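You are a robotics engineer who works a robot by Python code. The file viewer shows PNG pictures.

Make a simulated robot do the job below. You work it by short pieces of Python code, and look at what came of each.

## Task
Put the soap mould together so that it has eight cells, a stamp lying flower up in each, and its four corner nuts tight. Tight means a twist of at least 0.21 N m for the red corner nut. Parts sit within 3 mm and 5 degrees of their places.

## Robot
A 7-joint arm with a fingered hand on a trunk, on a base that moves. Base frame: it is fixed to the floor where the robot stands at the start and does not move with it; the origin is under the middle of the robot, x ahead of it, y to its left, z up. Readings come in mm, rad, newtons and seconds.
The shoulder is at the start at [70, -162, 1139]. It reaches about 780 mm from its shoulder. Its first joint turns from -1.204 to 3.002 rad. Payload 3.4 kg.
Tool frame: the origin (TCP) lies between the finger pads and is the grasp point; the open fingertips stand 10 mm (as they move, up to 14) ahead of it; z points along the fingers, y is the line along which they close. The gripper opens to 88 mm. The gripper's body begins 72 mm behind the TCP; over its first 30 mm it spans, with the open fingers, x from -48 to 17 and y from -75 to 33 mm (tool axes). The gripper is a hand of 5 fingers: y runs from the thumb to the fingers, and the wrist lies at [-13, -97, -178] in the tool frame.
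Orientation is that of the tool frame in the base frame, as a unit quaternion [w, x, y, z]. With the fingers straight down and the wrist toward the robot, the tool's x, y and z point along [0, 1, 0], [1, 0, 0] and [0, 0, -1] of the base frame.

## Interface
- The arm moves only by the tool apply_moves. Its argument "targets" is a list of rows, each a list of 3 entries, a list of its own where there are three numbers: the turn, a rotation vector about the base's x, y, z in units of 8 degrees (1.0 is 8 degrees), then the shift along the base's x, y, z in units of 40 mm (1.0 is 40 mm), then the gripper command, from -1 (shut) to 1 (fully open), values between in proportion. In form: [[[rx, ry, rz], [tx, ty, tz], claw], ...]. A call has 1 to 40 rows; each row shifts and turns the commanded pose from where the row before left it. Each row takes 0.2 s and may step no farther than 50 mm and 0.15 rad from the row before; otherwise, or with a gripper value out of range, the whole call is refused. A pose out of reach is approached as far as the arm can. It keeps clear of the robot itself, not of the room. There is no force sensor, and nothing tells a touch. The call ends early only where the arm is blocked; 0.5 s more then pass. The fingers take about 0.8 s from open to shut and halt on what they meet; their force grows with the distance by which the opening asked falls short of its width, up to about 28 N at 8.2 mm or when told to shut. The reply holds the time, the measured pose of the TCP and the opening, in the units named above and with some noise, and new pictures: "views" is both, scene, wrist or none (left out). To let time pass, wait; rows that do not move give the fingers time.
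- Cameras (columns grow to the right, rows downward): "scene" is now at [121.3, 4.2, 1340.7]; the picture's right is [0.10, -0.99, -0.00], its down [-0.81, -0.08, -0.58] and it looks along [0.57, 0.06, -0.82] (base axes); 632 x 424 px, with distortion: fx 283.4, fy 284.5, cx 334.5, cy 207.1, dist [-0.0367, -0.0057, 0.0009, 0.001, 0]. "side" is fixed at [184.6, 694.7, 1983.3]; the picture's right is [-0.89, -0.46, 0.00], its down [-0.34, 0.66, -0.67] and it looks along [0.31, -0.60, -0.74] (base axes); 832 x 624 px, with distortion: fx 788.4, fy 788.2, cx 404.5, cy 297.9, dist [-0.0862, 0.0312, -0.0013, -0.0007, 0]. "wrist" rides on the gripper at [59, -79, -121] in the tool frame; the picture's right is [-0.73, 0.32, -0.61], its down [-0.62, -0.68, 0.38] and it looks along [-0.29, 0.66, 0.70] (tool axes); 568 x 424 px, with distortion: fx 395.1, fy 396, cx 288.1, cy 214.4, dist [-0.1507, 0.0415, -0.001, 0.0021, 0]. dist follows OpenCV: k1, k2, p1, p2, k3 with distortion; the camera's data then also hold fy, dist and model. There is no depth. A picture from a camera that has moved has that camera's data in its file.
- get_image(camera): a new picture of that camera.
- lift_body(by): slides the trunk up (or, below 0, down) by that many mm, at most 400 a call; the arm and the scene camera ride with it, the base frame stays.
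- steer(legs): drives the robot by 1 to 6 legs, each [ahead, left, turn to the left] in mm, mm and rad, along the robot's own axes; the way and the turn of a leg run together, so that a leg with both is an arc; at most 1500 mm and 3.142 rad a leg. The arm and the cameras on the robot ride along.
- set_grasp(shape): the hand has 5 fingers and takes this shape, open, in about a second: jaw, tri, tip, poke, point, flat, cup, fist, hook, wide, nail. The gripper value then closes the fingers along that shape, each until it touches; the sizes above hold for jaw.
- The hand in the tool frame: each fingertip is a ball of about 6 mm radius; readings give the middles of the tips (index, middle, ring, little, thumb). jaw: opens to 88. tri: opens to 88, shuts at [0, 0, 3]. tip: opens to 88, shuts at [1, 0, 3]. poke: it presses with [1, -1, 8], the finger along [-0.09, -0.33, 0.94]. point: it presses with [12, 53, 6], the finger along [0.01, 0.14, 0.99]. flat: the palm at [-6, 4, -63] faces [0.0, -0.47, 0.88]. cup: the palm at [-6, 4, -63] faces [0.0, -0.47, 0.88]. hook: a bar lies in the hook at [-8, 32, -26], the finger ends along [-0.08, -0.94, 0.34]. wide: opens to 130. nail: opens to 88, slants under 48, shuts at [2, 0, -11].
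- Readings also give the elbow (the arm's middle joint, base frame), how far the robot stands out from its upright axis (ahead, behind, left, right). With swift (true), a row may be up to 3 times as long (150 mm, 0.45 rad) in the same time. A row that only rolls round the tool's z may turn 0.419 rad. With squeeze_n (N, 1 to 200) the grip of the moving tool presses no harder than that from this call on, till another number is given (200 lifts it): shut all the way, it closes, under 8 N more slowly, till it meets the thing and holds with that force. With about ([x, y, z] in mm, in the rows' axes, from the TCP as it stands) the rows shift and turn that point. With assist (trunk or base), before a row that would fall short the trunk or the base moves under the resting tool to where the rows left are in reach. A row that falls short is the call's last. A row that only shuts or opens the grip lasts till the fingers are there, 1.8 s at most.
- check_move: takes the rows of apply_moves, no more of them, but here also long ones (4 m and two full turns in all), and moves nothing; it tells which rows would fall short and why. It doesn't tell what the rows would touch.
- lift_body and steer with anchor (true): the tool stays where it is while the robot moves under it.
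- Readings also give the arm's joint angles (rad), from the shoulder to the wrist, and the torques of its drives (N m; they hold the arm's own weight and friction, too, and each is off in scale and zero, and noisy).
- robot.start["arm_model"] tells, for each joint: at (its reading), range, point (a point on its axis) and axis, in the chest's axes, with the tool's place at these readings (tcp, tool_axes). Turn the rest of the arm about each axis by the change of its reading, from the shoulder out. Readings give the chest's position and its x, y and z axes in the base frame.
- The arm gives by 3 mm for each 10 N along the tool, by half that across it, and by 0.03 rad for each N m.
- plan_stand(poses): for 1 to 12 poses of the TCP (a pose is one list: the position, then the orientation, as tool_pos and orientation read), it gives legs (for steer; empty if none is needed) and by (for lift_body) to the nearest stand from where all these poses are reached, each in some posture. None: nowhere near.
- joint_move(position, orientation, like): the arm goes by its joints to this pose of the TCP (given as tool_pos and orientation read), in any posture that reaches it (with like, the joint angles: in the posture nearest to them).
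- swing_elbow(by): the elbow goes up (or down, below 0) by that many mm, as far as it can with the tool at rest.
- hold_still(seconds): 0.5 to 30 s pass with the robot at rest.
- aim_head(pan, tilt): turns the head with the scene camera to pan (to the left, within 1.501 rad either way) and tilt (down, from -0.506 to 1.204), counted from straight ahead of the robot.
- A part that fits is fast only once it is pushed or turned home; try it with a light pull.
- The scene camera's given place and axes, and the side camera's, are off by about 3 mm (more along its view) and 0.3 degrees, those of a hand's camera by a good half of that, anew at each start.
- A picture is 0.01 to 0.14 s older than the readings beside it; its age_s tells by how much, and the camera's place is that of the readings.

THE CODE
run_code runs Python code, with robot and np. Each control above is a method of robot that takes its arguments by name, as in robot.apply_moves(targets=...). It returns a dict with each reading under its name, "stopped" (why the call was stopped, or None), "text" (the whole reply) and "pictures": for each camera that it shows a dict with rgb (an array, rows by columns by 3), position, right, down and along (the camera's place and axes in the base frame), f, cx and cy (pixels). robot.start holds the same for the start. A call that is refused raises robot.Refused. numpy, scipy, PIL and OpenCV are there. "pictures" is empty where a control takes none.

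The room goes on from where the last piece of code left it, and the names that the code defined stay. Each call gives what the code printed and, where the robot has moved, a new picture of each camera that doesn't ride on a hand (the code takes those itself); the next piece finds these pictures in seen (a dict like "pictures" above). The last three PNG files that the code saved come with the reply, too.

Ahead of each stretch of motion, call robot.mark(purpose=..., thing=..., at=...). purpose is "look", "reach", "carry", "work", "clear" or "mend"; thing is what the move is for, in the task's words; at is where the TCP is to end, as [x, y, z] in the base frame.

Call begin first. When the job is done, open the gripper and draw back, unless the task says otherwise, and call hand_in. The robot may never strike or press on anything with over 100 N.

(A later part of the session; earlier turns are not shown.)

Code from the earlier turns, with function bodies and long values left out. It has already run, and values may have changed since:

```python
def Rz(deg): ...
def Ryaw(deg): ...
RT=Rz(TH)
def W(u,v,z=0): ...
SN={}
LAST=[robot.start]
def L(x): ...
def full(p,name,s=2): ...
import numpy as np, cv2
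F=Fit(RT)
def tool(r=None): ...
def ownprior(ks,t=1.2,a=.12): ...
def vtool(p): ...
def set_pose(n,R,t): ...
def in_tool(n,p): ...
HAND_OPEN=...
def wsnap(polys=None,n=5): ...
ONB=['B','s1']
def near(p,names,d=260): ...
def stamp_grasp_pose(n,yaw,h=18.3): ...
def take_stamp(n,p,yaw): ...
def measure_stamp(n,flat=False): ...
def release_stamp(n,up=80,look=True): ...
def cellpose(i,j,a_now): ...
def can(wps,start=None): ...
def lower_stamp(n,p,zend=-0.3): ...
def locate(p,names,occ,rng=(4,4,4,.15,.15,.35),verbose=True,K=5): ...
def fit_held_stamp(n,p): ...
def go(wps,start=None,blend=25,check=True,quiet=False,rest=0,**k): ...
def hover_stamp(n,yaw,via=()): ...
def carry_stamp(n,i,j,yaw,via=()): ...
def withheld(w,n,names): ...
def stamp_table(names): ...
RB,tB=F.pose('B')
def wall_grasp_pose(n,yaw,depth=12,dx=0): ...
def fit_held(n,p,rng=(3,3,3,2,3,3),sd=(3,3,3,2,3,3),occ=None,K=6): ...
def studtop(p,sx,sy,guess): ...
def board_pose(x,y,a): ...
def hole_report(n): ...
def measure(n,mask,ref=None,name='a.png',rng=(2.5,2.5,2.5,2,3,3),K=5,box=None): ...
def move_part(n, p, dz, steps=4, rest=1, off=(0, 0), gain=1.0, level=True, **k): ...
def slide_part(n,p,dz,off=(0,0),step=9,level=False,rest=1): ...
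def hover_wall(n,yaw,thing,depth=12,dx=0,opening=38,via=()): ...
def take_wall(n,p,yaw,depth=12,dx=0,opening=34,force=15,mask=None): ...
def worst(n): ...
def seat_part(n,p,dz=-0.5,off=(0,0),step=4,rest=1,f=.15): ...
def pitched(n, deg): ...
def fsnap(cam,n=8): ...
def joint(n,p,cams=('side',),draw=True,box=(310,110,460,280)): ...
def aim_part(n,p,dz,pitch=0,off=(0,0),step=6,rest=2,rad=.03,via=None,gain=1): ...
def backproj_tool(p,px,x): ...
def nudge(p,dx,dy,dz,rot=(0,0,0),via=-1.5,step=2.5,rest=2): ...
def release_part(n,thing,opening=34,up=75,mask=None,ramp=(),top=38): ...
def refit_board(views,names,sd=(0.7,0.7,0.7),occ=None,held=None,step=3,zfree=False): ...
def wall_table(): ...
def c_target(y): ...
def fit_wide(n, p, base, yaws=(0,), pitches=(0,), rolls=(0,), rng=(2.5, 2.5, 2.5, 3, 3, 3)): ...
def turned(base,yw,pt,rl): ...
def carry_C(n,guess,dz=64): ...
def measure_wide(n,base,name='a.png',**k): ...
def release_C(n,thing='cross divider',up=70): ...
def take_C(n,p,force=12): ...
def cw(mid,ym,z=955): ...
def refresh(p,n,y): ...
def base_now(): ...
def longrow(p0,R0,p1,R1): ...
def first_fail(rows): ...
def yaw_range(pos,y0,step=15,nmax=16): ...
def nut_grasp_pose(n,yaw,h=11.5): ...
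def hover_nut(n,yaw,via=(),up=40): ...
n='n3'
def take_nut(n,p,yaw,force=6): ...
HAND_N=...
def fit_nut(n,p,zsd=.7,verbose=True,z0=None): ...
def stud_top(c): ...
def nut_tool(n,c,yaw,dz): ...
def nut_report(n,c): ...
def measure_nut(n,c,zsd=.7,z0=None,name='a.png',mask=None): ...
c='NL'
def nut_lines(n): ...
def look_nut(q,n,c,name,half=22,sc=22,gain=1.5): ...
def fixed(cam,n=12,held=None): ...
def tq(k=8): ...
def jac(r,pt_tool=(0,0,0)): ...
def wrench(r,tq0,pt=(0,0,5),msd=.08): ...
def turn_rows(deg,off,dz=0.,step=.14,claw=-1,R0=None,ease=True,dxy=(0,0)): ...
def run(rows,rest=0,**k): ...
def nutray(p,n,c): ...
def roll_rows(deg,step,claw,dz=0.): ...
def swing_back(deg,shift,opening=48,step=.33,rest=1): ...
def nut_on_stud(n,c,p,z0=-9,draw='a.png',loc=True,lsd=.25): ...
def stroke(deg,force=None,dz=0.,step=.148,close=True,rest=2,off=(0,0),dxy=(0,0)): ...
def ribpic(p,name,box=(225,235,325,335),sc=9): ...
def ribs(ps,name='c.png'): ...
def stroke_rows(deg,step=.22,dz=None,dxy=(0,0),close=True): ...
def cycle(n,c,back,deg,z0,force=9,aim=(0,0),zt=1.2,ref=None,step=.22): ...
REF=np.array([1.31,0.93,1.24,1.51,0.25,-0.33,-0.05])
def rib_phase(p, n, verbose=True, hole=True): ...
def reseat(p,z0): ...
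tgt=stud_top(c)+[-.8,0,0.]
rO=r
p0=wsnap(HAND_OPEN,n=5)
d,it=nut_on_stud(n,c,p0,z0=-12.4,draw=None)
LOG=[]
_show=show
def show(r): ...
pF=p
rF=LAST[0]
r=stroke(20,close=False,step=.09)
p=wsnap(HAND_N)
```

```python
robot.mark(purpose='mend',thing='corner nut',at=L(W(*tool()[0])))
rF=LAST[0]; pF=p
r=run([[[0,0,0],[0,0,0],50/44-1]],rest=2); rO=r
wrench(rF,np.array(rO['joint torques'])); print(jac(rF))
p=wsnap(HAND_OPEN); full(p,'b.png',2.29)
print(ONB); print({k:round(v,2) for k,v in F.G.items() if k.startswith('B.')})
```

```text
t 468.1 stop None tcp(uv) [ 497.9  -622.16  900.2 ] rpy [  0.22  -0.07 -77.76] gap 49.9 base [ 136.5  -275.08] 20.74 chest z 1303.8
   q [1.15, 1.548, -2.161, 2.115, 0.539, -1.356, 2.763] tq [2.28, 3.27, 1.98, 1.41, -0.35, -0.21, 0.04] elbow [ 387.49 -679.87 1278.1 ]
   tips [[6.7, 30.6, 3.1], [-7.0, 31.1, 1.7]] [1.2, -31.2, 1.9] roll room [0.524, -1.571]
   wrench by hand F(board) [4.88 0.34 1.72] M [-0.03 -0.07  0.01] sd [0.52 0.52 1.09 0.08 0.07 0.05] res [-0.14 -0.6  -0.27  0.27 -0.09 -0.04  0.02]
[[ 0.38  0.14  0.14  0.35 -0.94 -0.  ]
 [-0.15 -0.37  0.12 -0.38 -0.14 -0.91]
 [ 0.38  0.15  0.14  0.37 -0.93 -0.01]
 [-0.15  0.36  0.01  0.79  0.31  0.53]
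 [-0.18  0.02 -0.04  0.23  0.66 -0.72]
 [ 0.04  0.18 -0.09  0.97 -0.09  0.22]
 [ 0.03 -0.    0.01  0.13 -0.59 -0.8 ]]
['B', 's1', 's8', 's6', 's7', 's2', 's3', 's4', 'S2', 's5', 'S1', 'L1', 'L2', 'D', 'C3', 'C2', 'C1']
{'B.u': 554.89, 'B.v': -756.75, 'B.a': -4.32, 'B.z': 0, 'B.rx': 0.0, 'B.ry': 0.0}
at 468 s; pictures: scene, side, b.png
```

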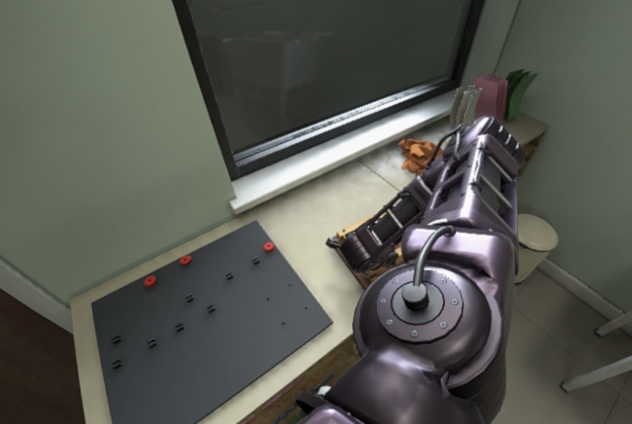

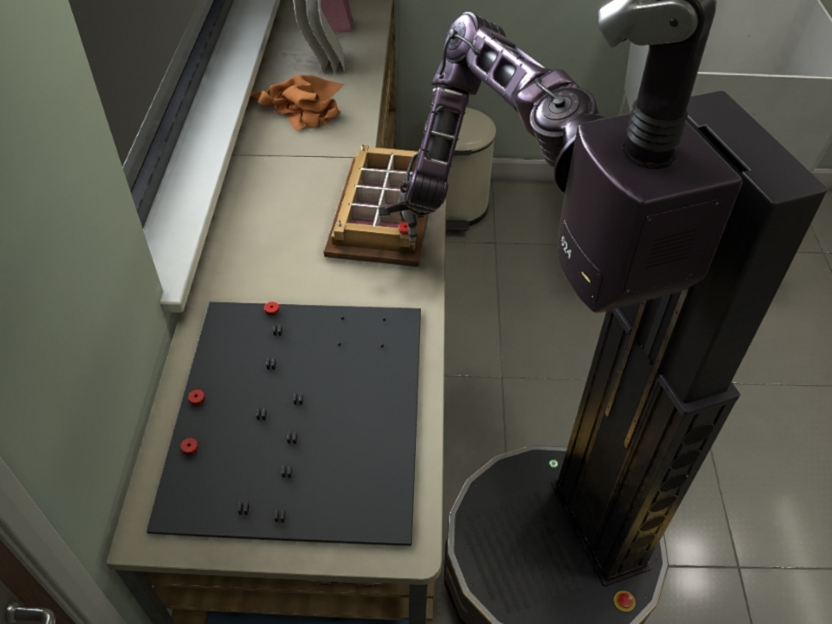

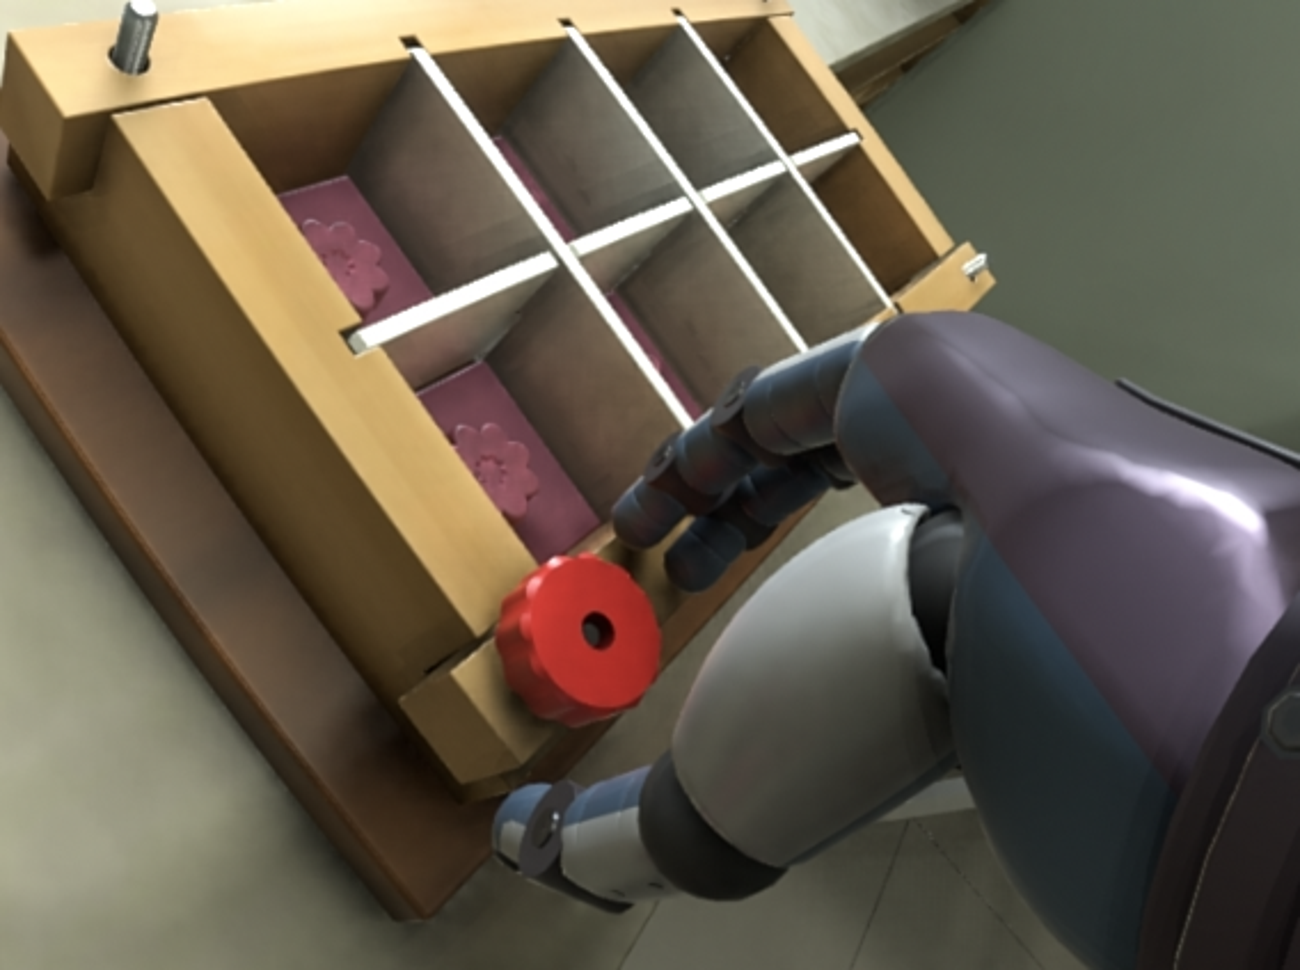

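```python
def move_board(Rm,about,to,extra=()):
    global RB,tB
    for s in list(ONB)+list(extra):
        R,t=F.pose(s); set_pose(s,Rm@R,Rm@(t-about)+to)
    RB,tB=F.pose('B')
def yaw_of(R): return np.degrees(np.arctan2(R[1,1],R[0,1]))
def track_board(p,n,bias=(1.0,.4),rng=(4,4,3,.15,.15,.8),apply=True):
    occ=ONB+([] if n in ONB else [n]); nm=[x for x in ONB if x!=n]
    for k in p['ks']: F.G[k]=0.
    t0,R0=vtool(p)
    out=F.multi(p,nm,occ,p['ks'],rng,ownprior(p['ks'],4,.5),K=7); r=np.concatenate([x[2] for x in F.st]); t1,R1=vtool(p)
    da=(yaw_of(R0)-yaw_of(R1)+180)%360-180; d=t0+[bias[0],bias[1],0]-t1
    print('track',[round(o[0]) for o in out],'med %.2f'%np.median(np.abs(r)),'board moved at the hand',d,'turn %.2f'%da)
    if apply:
        move_board(Rz(da),t1,np.r_[(t1+d)[:2],t1[2]],extra=[] if n in ONB else [n])
        for k in p['ks']: F.G[k]=0.
    return d,da
BOARD0=F.pose('B')
s0=stud_top('NL'); move_board(Rz(-2.),s0,s0+[9,0,0],extra=[n])
track_board(p,n,rng=(6,6,3,.15,.15,1.2)); track_board(p,n)
d,it=nut_on_stud(n,c,p,z0=-12.4); rib_phase(p,n)
print(F.pose('B')[1]-BOARD0[1],F.G['B.a'],[stud_top(x) for x in('NL','FL','NR','FR')])
q=fixed('side'); 
```

```text
track [494, 494, 493, 492, 490, 253, 143] med 0.27 board moved at the hand [-0.72  3.24 -0.25] turn -0.13
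track [495, 495, 494, 494, 494, 490, 468] med 0.27 board moved at the hand [-0.    0.01 -0.23] turn -0.00
locate [494, 493, 493, 493, 491] n=1295 med 0.27 inl 0.76 [ 0.9   0.38  0.3   0.01 -0.05  0.  ] sd [0.13 0.05 0.11]
   nut [68, 68, 68, 68, 64] n=111 med 0.26 off tip [  0.13  -0.22 -12.73] sd [0.11 0.19 0.26] in tool [ 6.97  0.62 12.66] vtool [ 498.15 -621.78  898.91]
   ribs: table 14.0  hand 1.7  (yaw -77.7, amp 0.35, rms 0.18, n 120, r 14.5)
[3.31 1.17 0.  ] -6.454185538405966 [array([ 505.05, -620.7 ,  899.02]), array([ 640.12, -635.98,  899.02]), array([ 476.26, -875.17,  899.02]), array([ 611.34, -890.45,  899.02])]
   side 906 med|r| 0.32 inl 0.81
[ 0.32 -0.38 -1.29  0.01 -0.01  0.  ]
at 468 s; pictures: a.png
```

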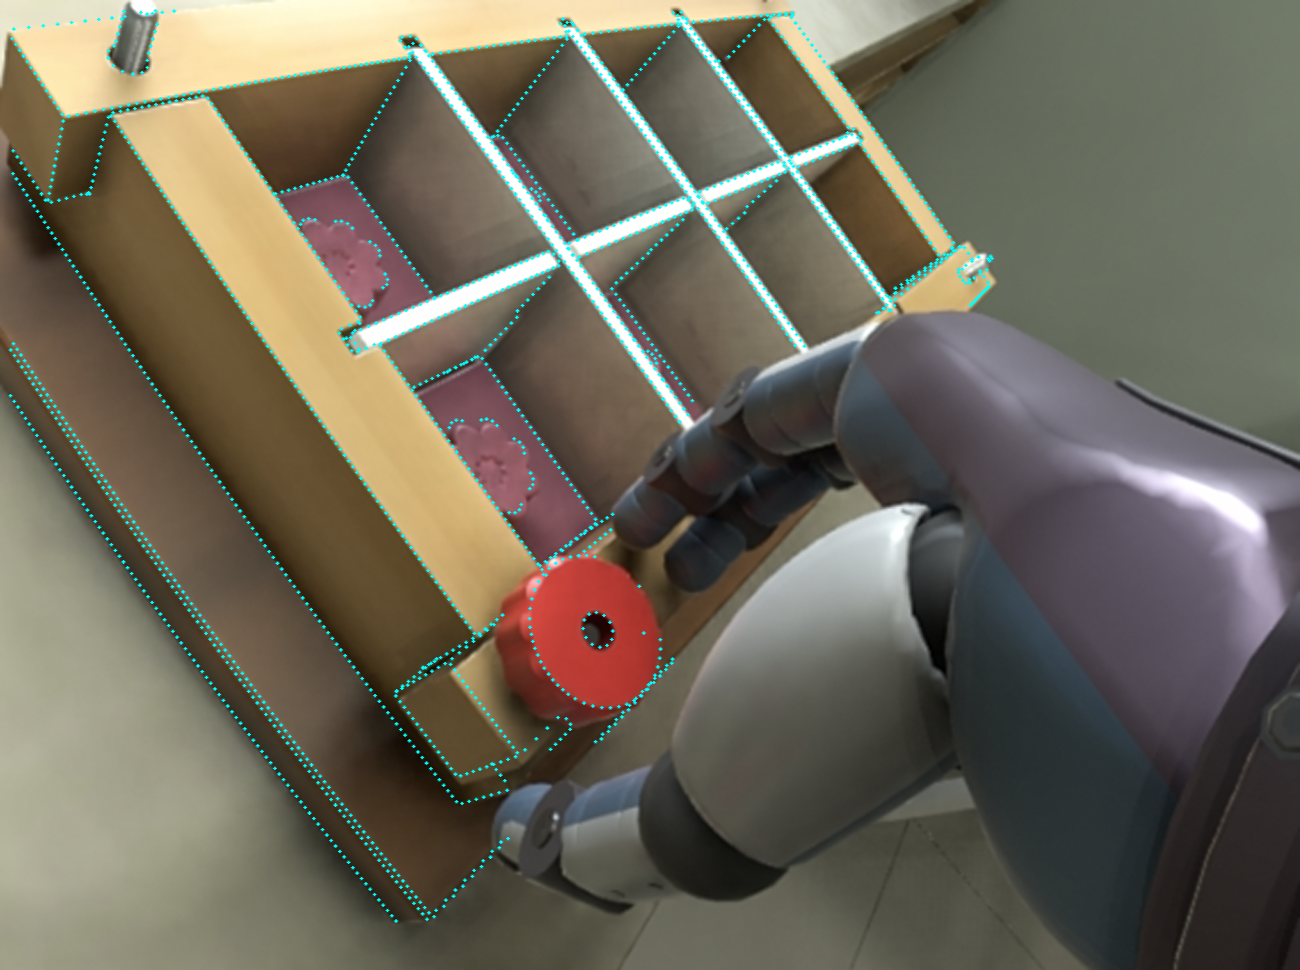

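```python
def topview(p,cen,ang,z,half=19,sc=9):
    g=(np.arange(2*half*sc)+.5)/sc-half; X,Y=np.meshgrid(g,-g); P_=np.stack([X,Y,0*X],-1).reshape(-1,3)@Rz(ang).T+cen+[0,0,z]
    u=F.proj(p,P_).astype(np.float32).reshape(len(g),len(g),2); im=cv2.remap(p['img'],u[...,0],u[...,1],cv2.INTER_CUBIC)
    return np.ascontiguousarray(np.clip(255*(np.clip(im,0,255)/255)**(1/1.5),0,255).astype(np.uint8))
def spokes(im,ph=0,half=19,sc=9):
    for k in range(12):
        a=np.radians(ph+30*k); f=lambda r:(int((half+r*np.cos(a))*sc),int((half-r*np.sin(a))*sc)); cv2.line(im,f(16),f(18.5),(0,255,255),1)
    return im
keep=F.pose(n); rows_=[[],[]]
for nm_ in ['w174','w175','w176','w177','w178','w179']:
    x=SN[nm_]; t_,R_=vtool(x); set_pose(n,np.eye(3),t_+R_@np.array([{'w178':6,'w179':7}.get(nm_,-2),0,12.]))
    ks=[n+'.u',n+'.v']; F.multi(x,[n],[n],ks,(3,3),{k:(F.G[k],5) for k in ks},K=7,step=1.5); cen=F.pose(n)[1]
    ang=F.G['B.a'] if nm_=='w179' else -4.32
    print(nm_,x['state']['time'],round(yaw_of(R_),1),in_tool(n,x)[1],end=''); rib_phase(x,n)
    rows_[0].append(spokes(topview(x,cen,ang,13.6,sc=8),20,sc=8)); rows_[1].append(spokes(topview(x,cen,ang,5.2,sc=8),20,sc=8))
set_pose(n,*keep)
cv2.imwrite('a.png',np.vstack([np.hstack(r_) for r_ in rows_])[...,::-1])
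```

```text
w174 456.0 -74.8 [-0.17 -0.74 12.  ]   ribs: table 15.0  hand 29.8  (yaw -74.8, amp 0.28, rms 0.19, n 81, r 14.4)
w175 459.0 -4.7 [-2.28  0.27 12.  ]   ribs: table 18.8  hand 23.4  (yaw -4.7, amp 0.38, rms 0.26, n 121, r 14.8)
w176 462.2 -39.7 [-3.96  0.19 12.  ]   ribs: table 12.8  hand 22.5  (yaw -39.7, amp 0.38, rms 0.36, n 76, r 14.9)
w177 463.7 -57.6 [-2.55  0.05 12.  ]   ribs: table 28.0  hand 25.6  (yaw -57.6, amp 0.17, rms 0.25, n 80, r 14.8)
w178 465.5 -76.7 [ 6.5  -0.37 12.  ]   ribs: table 13.8  hand 0.5  (yaw -76.7, amp 0.28, rms 0.23, n 85, r 14.5)
w179 468.1 -77.7 [ 7.29  0.28 12.  ]   ribs: table 14.3  hand 2.1  (yaw -77.7, amp 0.35, rms 0.18, n 120, r 14.4)
at 468 s; pictures: a.png
```

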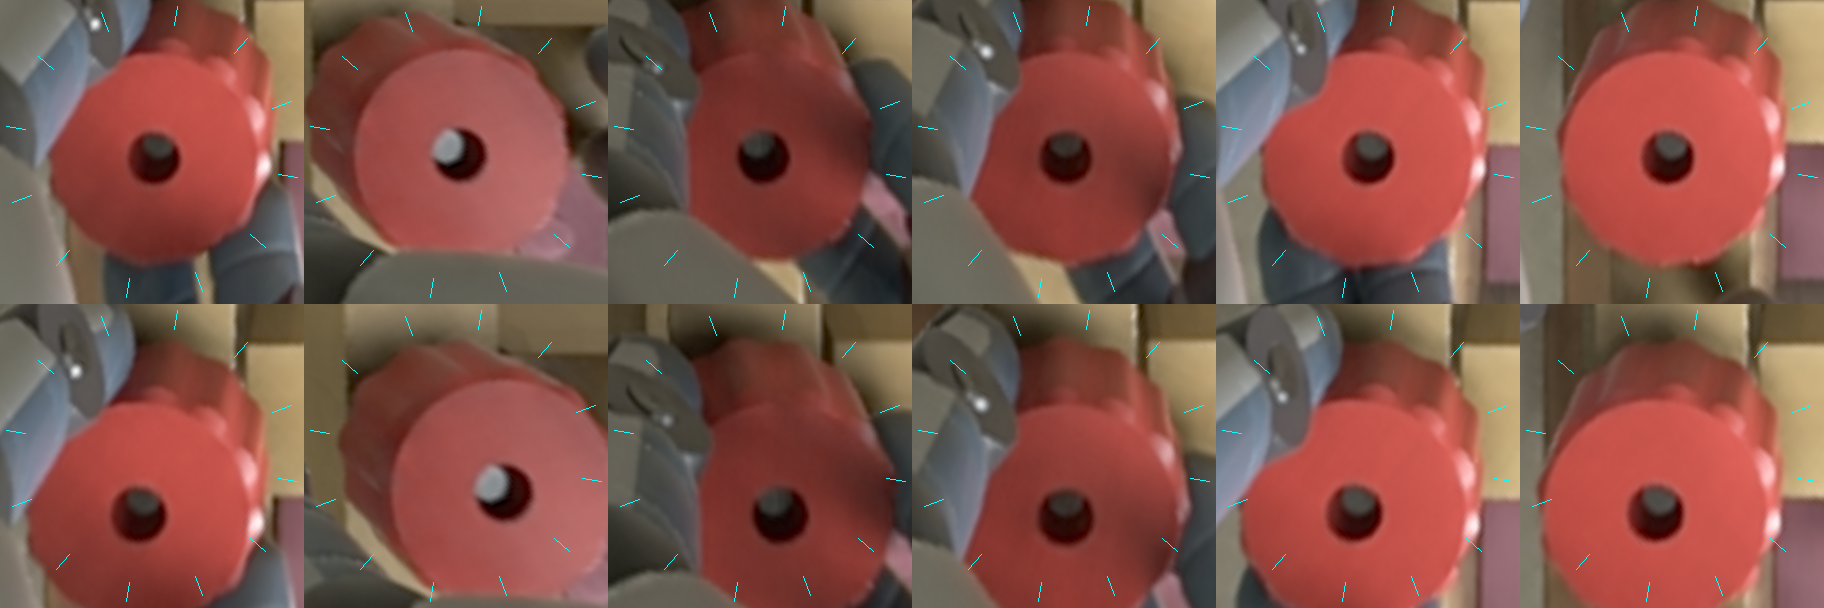

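```python
tgt=stud_top(c)+[-1.0,-.4,0.]; t0,R0=tool()
robot.mark(purpose='reach',thing='corner nut',at=L(W(*tgt)))
go([(tgt,Ryaw(-60),48,4),(tgt,Ryaw(-5),44,5,.145)],blend=2,rest=2); rO=LAST[0]; print(rO['fingertips'])
p0=wsnap(HAND_OPEN); d,it=nut_on_stud(n,c,p0,z0=-12.4); rib_phase(p0,n)
```

```text
t 471.2 stop None tcp(uv) [ 501.85 -628.1   897.2 ] rpy [-0.64  0.11 -5.72] gap 44.8 base [ 136.5  -275.08] 20.74 chest z 1305.4
   q [0.983, 1.785, -2.183, 2.025, -0.435, -0.581, 2.246] tq [1.6, 0.56, 2.72, 7.26, -1.17, 1.52, 0.1] elbow [ 326.45 -700.31 1314.5 ]
[[5.8, 28.3, 2.5], [-7.9, 28.2, 3.5], [-21.2, -6.2, -46.8], [-31.0, -7.6, -51.8], [0.2, -29.9, 3.1]]
locate [132, 132, 131, 131, 68] n=478 med 0.37 inl 0.66 [ 0.08 -7.92 -1.04 -0.01  0.24  0.17] sd [0.13 0.24 0.25]
   nut [56, 56, 56, 56, 39] n=127 med 0.43 off tip [  0.73   0.55 -11.1 ] sd [0.17 0.13 0.25] in tool [17.1   2.06  8.26] vtool [ 502.15 -636.98  896.34]
   ribs: table 14.3  hand 20.0  (yaw -5.6, amp 0.25, rms 0.15, n 121, r 14.6)
at 471 s; pictures: scene, side, a.png
```

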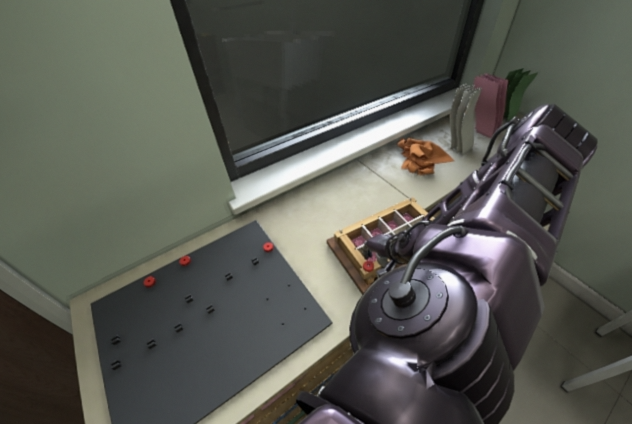

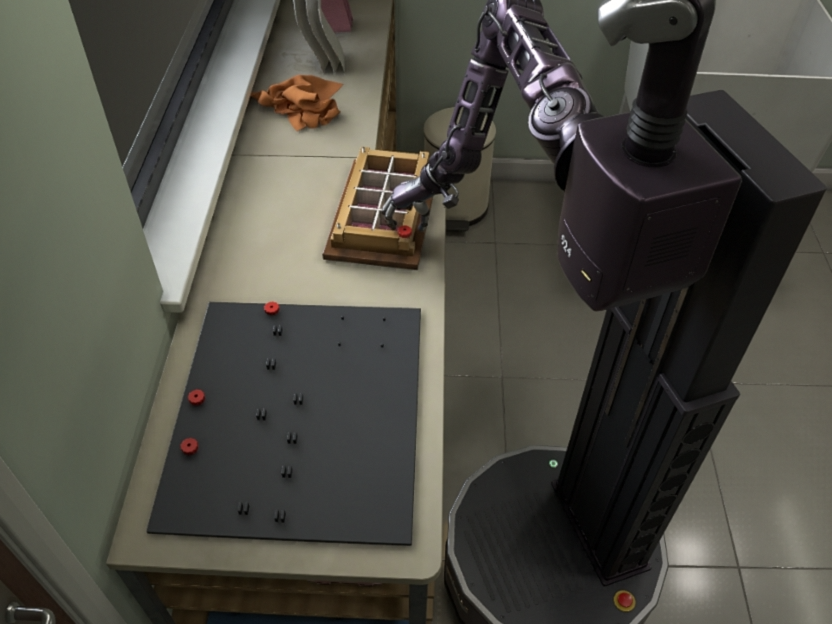

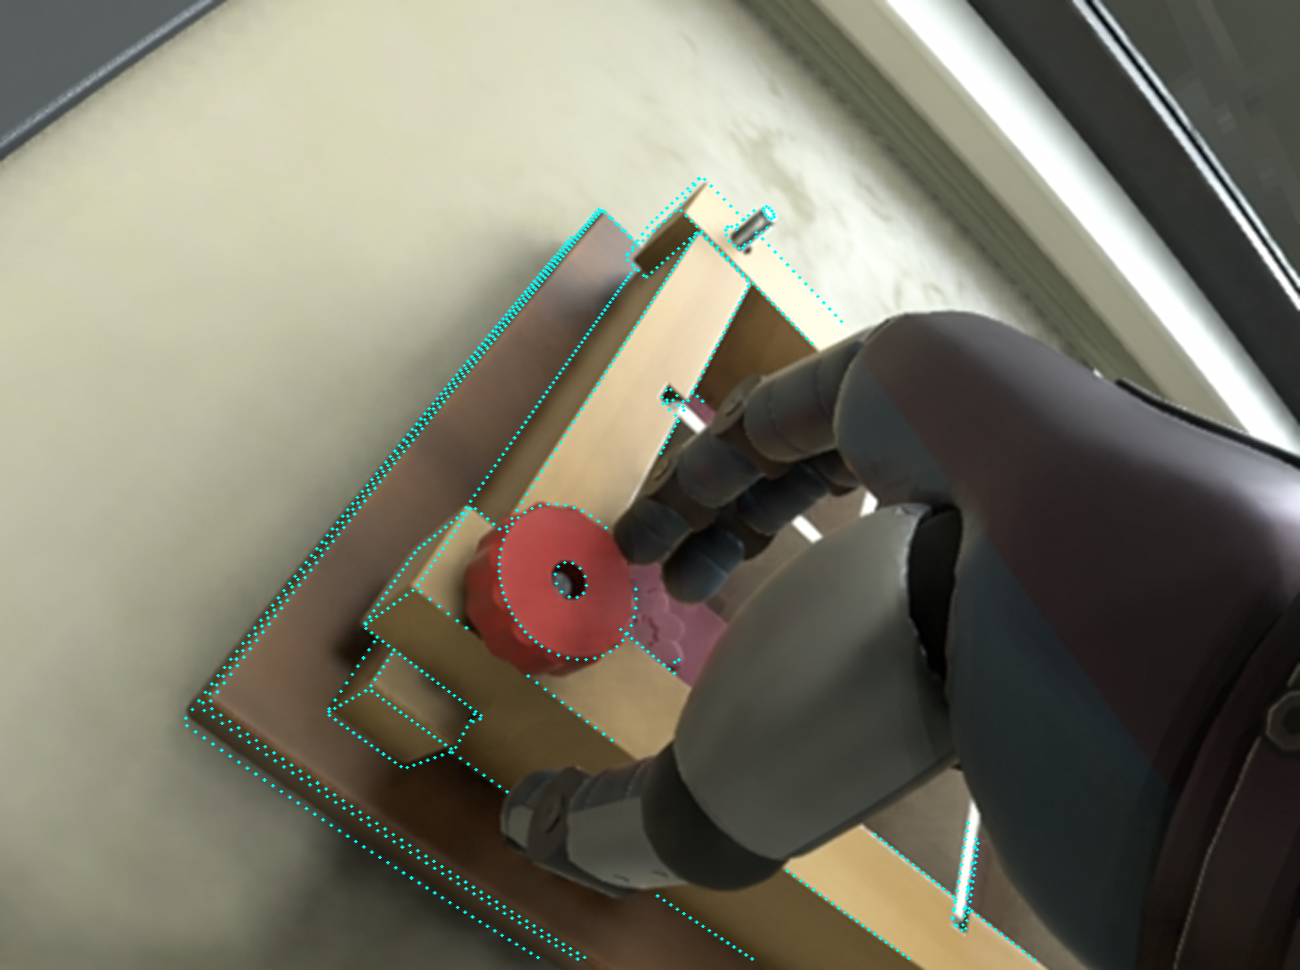

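```python
wrench(LAST[0],np.array([0.46,3.24,1.9,1.1,-0.2,-0.19,0.05]))
t0,R0=tool(); robot.mark(purpose='mend',thing='corner nut',at=L(W(*(t0+[0,2,6]))))
cl=44/44-1
r=run([[[0,0,0],(RT@np.array([-.5,-3.,1.5])/40).tolist(),cl],[[0,0,0],(RT@np.array([0,-1.,3.5])/40).tolist(),cl]],rest=3)
wrench(LAST[0],np.array([0.46,3.24,1.9,1.1,-0.2,-0.19,0.05]))
p=wsnap(HAND_OPEN)
s0=stud_top('NL'); move_board(np.eye(3),s0,s0+[0,8,0],extra=[n])
track_board(p,n,rng=(5,5,3,.15,.15,1.),bias=(1.3,.9)); track_board(p,n,bias=(1.3,.9))
d,it=nut_on_stud(n,c,p,z0=-12.4); rib_phase(p,n)
print(F.pose('B')[1]-BOARD0[1],F.G['B.a'],[stud_top(x) for x in('NL','FL','NR','FR')])
q=fixed('side')
```

```text
wrench by hand F(board) [-6.77  9.96 12.14] M [-0.03 -0.08  0.37] sd [0.82 0.44 1.69 0.08 0.08 0.05] res [-0.08 -0.57 -0.35  0.25 -0.15 -0.13  0.02]
t 472.4 stop None tcp(uv) [ 502.51 -625.75  901.8 ] rpy [ 0.03  0.16 -5.15] gap 44.3 base [ 136.54 -274.99] 20.74 chest z 1304.8
   q [0.981, 1.803, -2.164, 2.03, -0.431, -0.55, 2.232] tq [0.68, 4.85, 2.03, 0.91, -0.27, -0.19, 0.05] elbow [ 320.59 -701.98 1318.7 ]
   tips [[8.4, 28.1, 3.1], [-7.9, 28.2, 3.5]] [0.2, -29.9, 3.1] roll room [1.745, -0.349]
   wrench by hand F(board) [-1.63 -0.84  4.48] M [0.06 0.02 0.04] sd [0.84 0.44 1.69 0.08 0.08 0.05] res [ 0.29  0.48  0.02 -0.32 -0.03  0.1   0.01]
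track [170, 168, 167, 167, 167, 103, 92] med 0.42 board moved at the hand [2.94 4.38 0.53] turn -0.97
track [174, 172, 171, 168, 166, 139, 112] med 0.44 board moved at the hand [-0.    0.03  0.57] turn -0.02
locate [167, 167, 166, 165, 161] n=505 med 0.37 inl 0.76 [ 1.64  0.87 -1.36  0.02 -0.01 -0.02] sd [0.15 0.16 0.24]
   nut [72, 72, 72, 72, 71] n=132 med 0.39 off tip [  0.23  -0.19 -11.75] sd [0.17 0.13 0.26] in tool [16.49  2.04 14.19] vtool [ 504.97 -624.85  901.43]
   ribs: table 13.3  hand 18.5  (yaw -5.2, amp 0.27, rms 0.17, n 121, r 14.5)
[ 4.21 12.63  0.  ] -7.435525258644589 [array([ 508.27, -608.35,  899.02]), array([ 643.06, -625.94,  899.02]), array([ 475.13, -862.29,  899.02]), array([ 609.92, -879.88,  899.02])]
   side 964 med|r| 0.26 inl 0.80
[ 1.59 -0.02 -1.24  0.01 -0.01  0.  ]
at 472 s; pictures: scene, side, a.png
```

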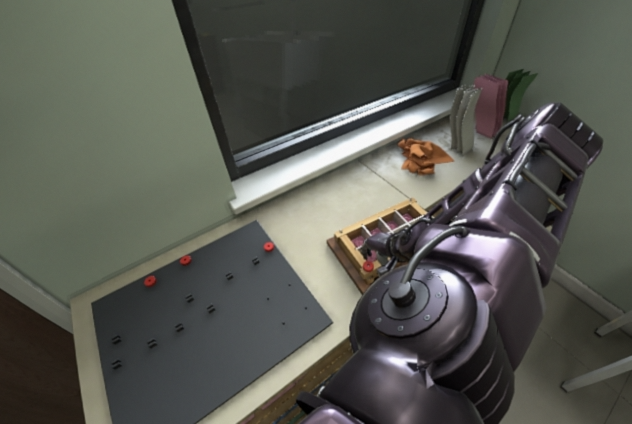

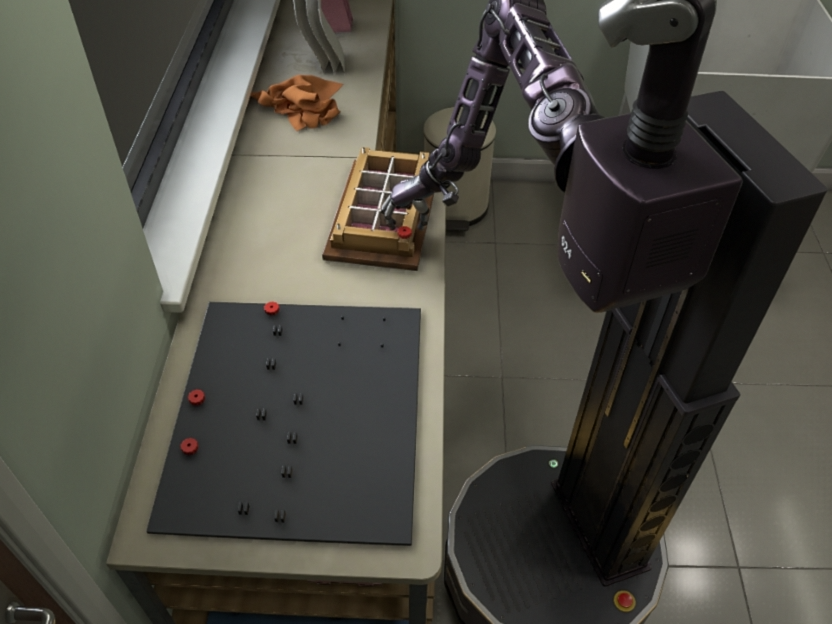

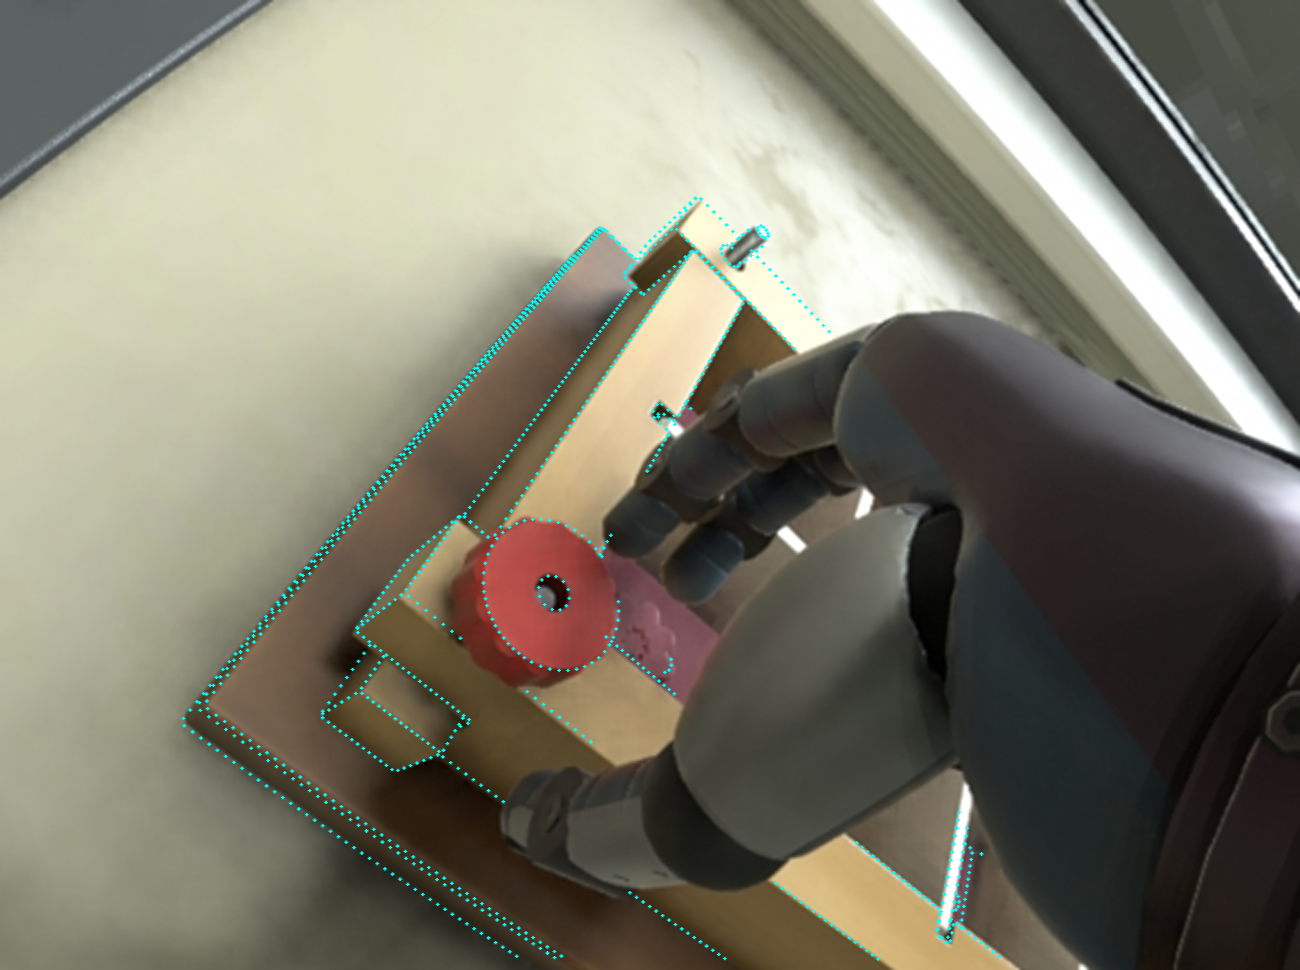

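```python
tgt=stud_top(c)+[-1.0,-.6,1.0]; t0,R0=tool()
robot.mark(purpose='reach',thing='corner nut',at=L(W(*tgt)))
go([(tgt+[0,-1,2.3],Ryaw(-5),44,7),(tgt,Ryaw(-5),42,3)],blend=1,rest=2); rO=LAST[0]; print(rO['fingertips'])
p0=wsnap(HAND_OPEN); d,it=nut_on_stud(n,c,p0,z0=-12.4); rib_phase(p0,n)
```

```text
t 474.3 stop None tcp(uv) [ 507.35 -610.24  900.5 ] rpy [-0.15 -0.38 -4.74] gap 42.7 base [ 136.5  -275.08] 20.74 chest z 1304.8
   q [0.972, 1.77, -2.152, 2.061, -0.396, -0.611, 2.203] tq [0.55, 4.4, 2.06, 1.0, -0.29, -0.16, 0.01] elbow [ 329.93 -701.61 1314.5 ]
[[8.5, 27.1, 3.1], [-7.8, 27.0, 2.3], [-21.2, -6.2, -46.8], [-31.0, -7.6, -51.8], [-0.2, -27.7, 1.9]]
locate [146, 146, 146, 144, 100] n=485 med 0.38 inl 0.66 [ 1.94  0.36 -2.55  0.01 -0.03  0.05] sd [0.15 0.15 0.24]
   nut [55, 55, 55, 55, 55] n=89 med 0.29 off tip [  0.17  -0.07 -11.84] sd [0.18 0.16 0.32] in tool [ 0.32 -0.81 12.55] vtool [ 509.13 -608.8   899.74]
   ribs: table 15.5  hand 20.2  (yaw -4.7, amp 0.20, rms 0.29, n 121, r 14.8)
at 474 s; pictures: scene, side, a.png
```

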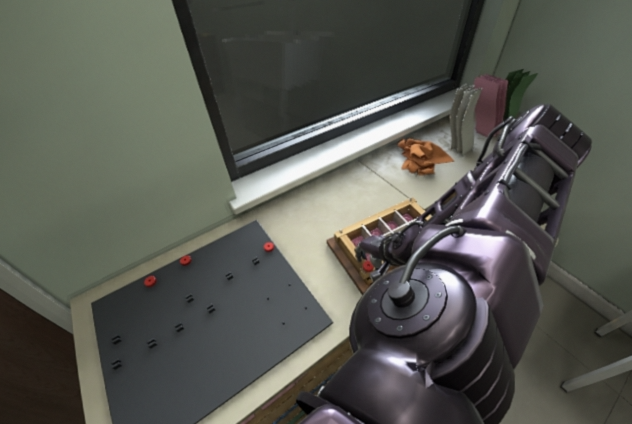

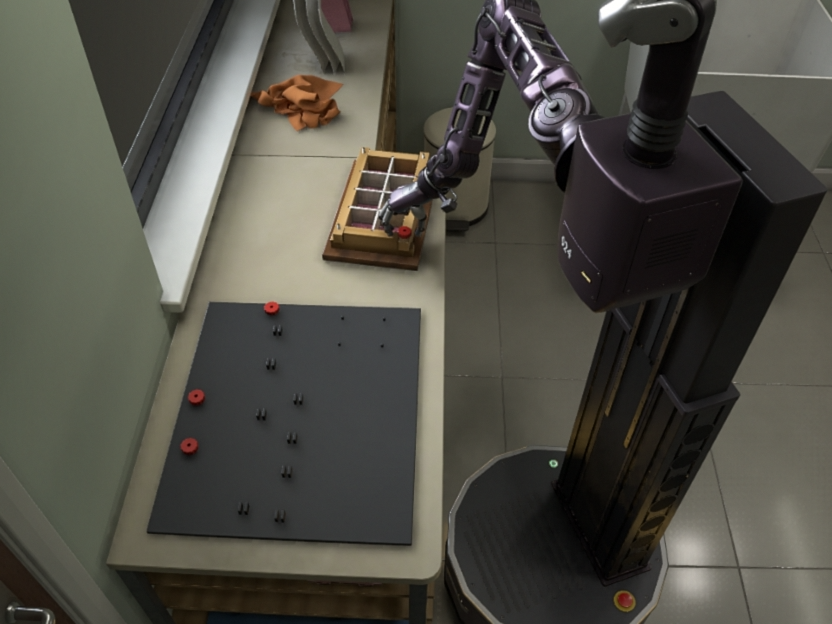

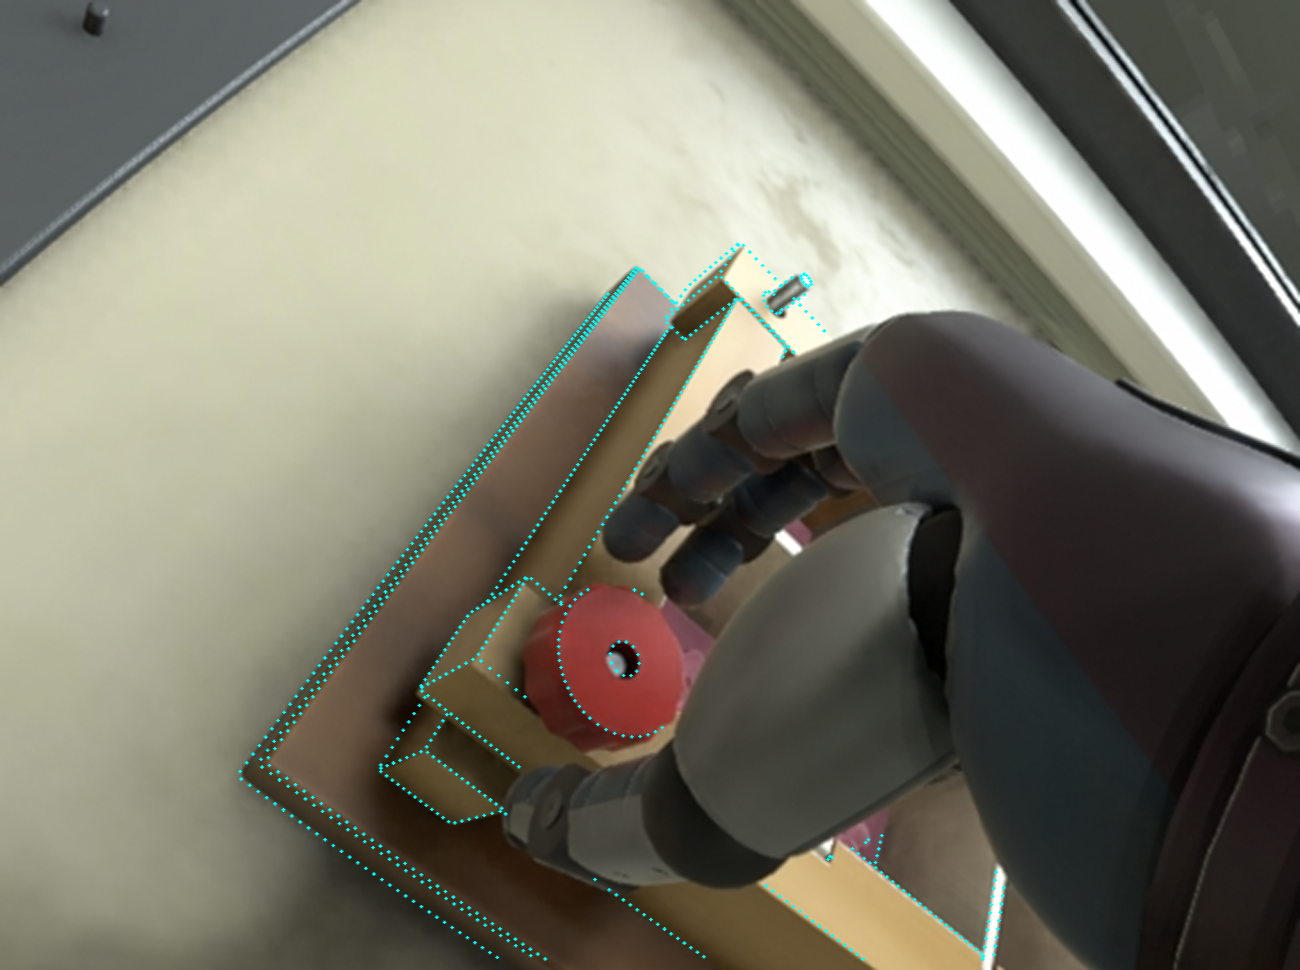

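```python
robot.mark(purpose='work',thing='corner nut',at=L(W(*tool()[0])))
Z=[0,0,0]
r=run([[Z,(RT@np.array([.2,1.6,-.7])/40).tolist(),38/44-1],[Z,Z,-1]],rest=0,squeeze_n=24); rB=r; wrench(r,np.array(rO['joint torques']))
p1=wsnap(HAND_N); nut_on_stud(n,c,p1,z0=-12.4,draw=None); rib_phase(p1,n)
r=run([[[0,0,-5/8],Z,-1],[[0,0,-10/8],Z,-1]],rest=0); wrench(r,np.array(rO['joint torques']))
p=wsnap(HAND_N); nut_on_stud(n,c,p,z0=-12.4); rib_phase(p,n); ribs([p0,p1,p])
```

```text
t 475.8 stop None tcp(uv) [ 506.5  -607.09  900.4 ] rpy [-0.15 -0.38 -4.74] gap 20.6 base [ 136.5  -275.08] 20.74 chest z 1304.7
   q [0.972, 1.766, -2.154, 2.063, -0.396, -0.614, 2.203] tq [1.02, 4.23, 2.12, 0.72, -0.47, -0.28, 0.07] elbow [ 333.58 -700.67 1313.9 ]
   tips [[8.0, 14.5, 2.7], [-8.0, 15.3, 2.8]] [-0.5, -17.6, 1.6] roll room [1.571, -1.571]
   wrench by hand F(board) [ 1.03  0.04 -0.74] M [ 0.03 -0.04 -0.03] sd [0.83 0.45 1.64 0.08 0.08 0.05] res [ 0.16 -0.02 -0.26 -0.07 -0.14 -0.02  0.02]
locate [147, 147, 147, 147, 57] n=470 med 0.38 inl 0.66 [ 2.27  1.03 -1.2   0.01 -0.07  0.06] sd [0.17 0.16 0.25]
   nut [54, 54, 54, 54, 53] n=88 med 0.26 off tip [  0.03  -0.45 -12.25] sd [0.19 0.15 0.27] in tool [-1.27 -1.6  12.51] vtool [ 509.87 -607.63  899.28]
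   ribs: table 20.0  hand 24.6  (yaw -4.7, amp 0.22, rms 0.33, n 67, r 14.6)
t 476.8 stop None tcp(uv) [ 508.25 -607.13  901.  ] rpy [ -0.49  -0.14 -19.51] gap 17.7 base [ 136.5  -275.08] 20.74 chest z 1304.8
   q [0.972, 1.719, -2.14, 2.126, -0.188, -0.838, 2.255] tq [0.11, 4.5, 1.66, 0.84, 0.11, -0.33, 0.05] elbow [ 340.24 -695.4  1305.2 ]
   tips [[7.9, 12.9, 2.2], [-6.5, 15.5, 3.1]] [-4.9, -17.1, 1.7] roll room [1.396, -0.698]
   wrench by hand F(board) [-0.75 -0.77 -0.48] M [-0.05  0.04 -0.16] sd [0.77 0.44 1.5  0.08 0.08 0.05] res [ 0.11 -0.33  0.18  0.12  0.11 -0.03 -0.02]
locate [176, 176, 176, 176, 61] n=534 med 0.28 inl 0.86 [ 2.4   1.97 -0.97 -0.01 -0.07 -0.1 ] sd [0.18 0.21 0.22]
   nut [39, 39, 38, 38, 38] n=70 med 0.28 off tip [  0.14  -0.05 -12.01] sd [0.16 0.19 0.28] in tool [-3.12 -0.43 12.63] vtool [ 509.83 -605.55  899.63]
   ribs: table 12.4  hand 2.1  (yaw -19.7, amp 0.33, rms 0.28, n 83, r 14.9)
at 477 s; pictures: scene, side, a.png, c.png
```

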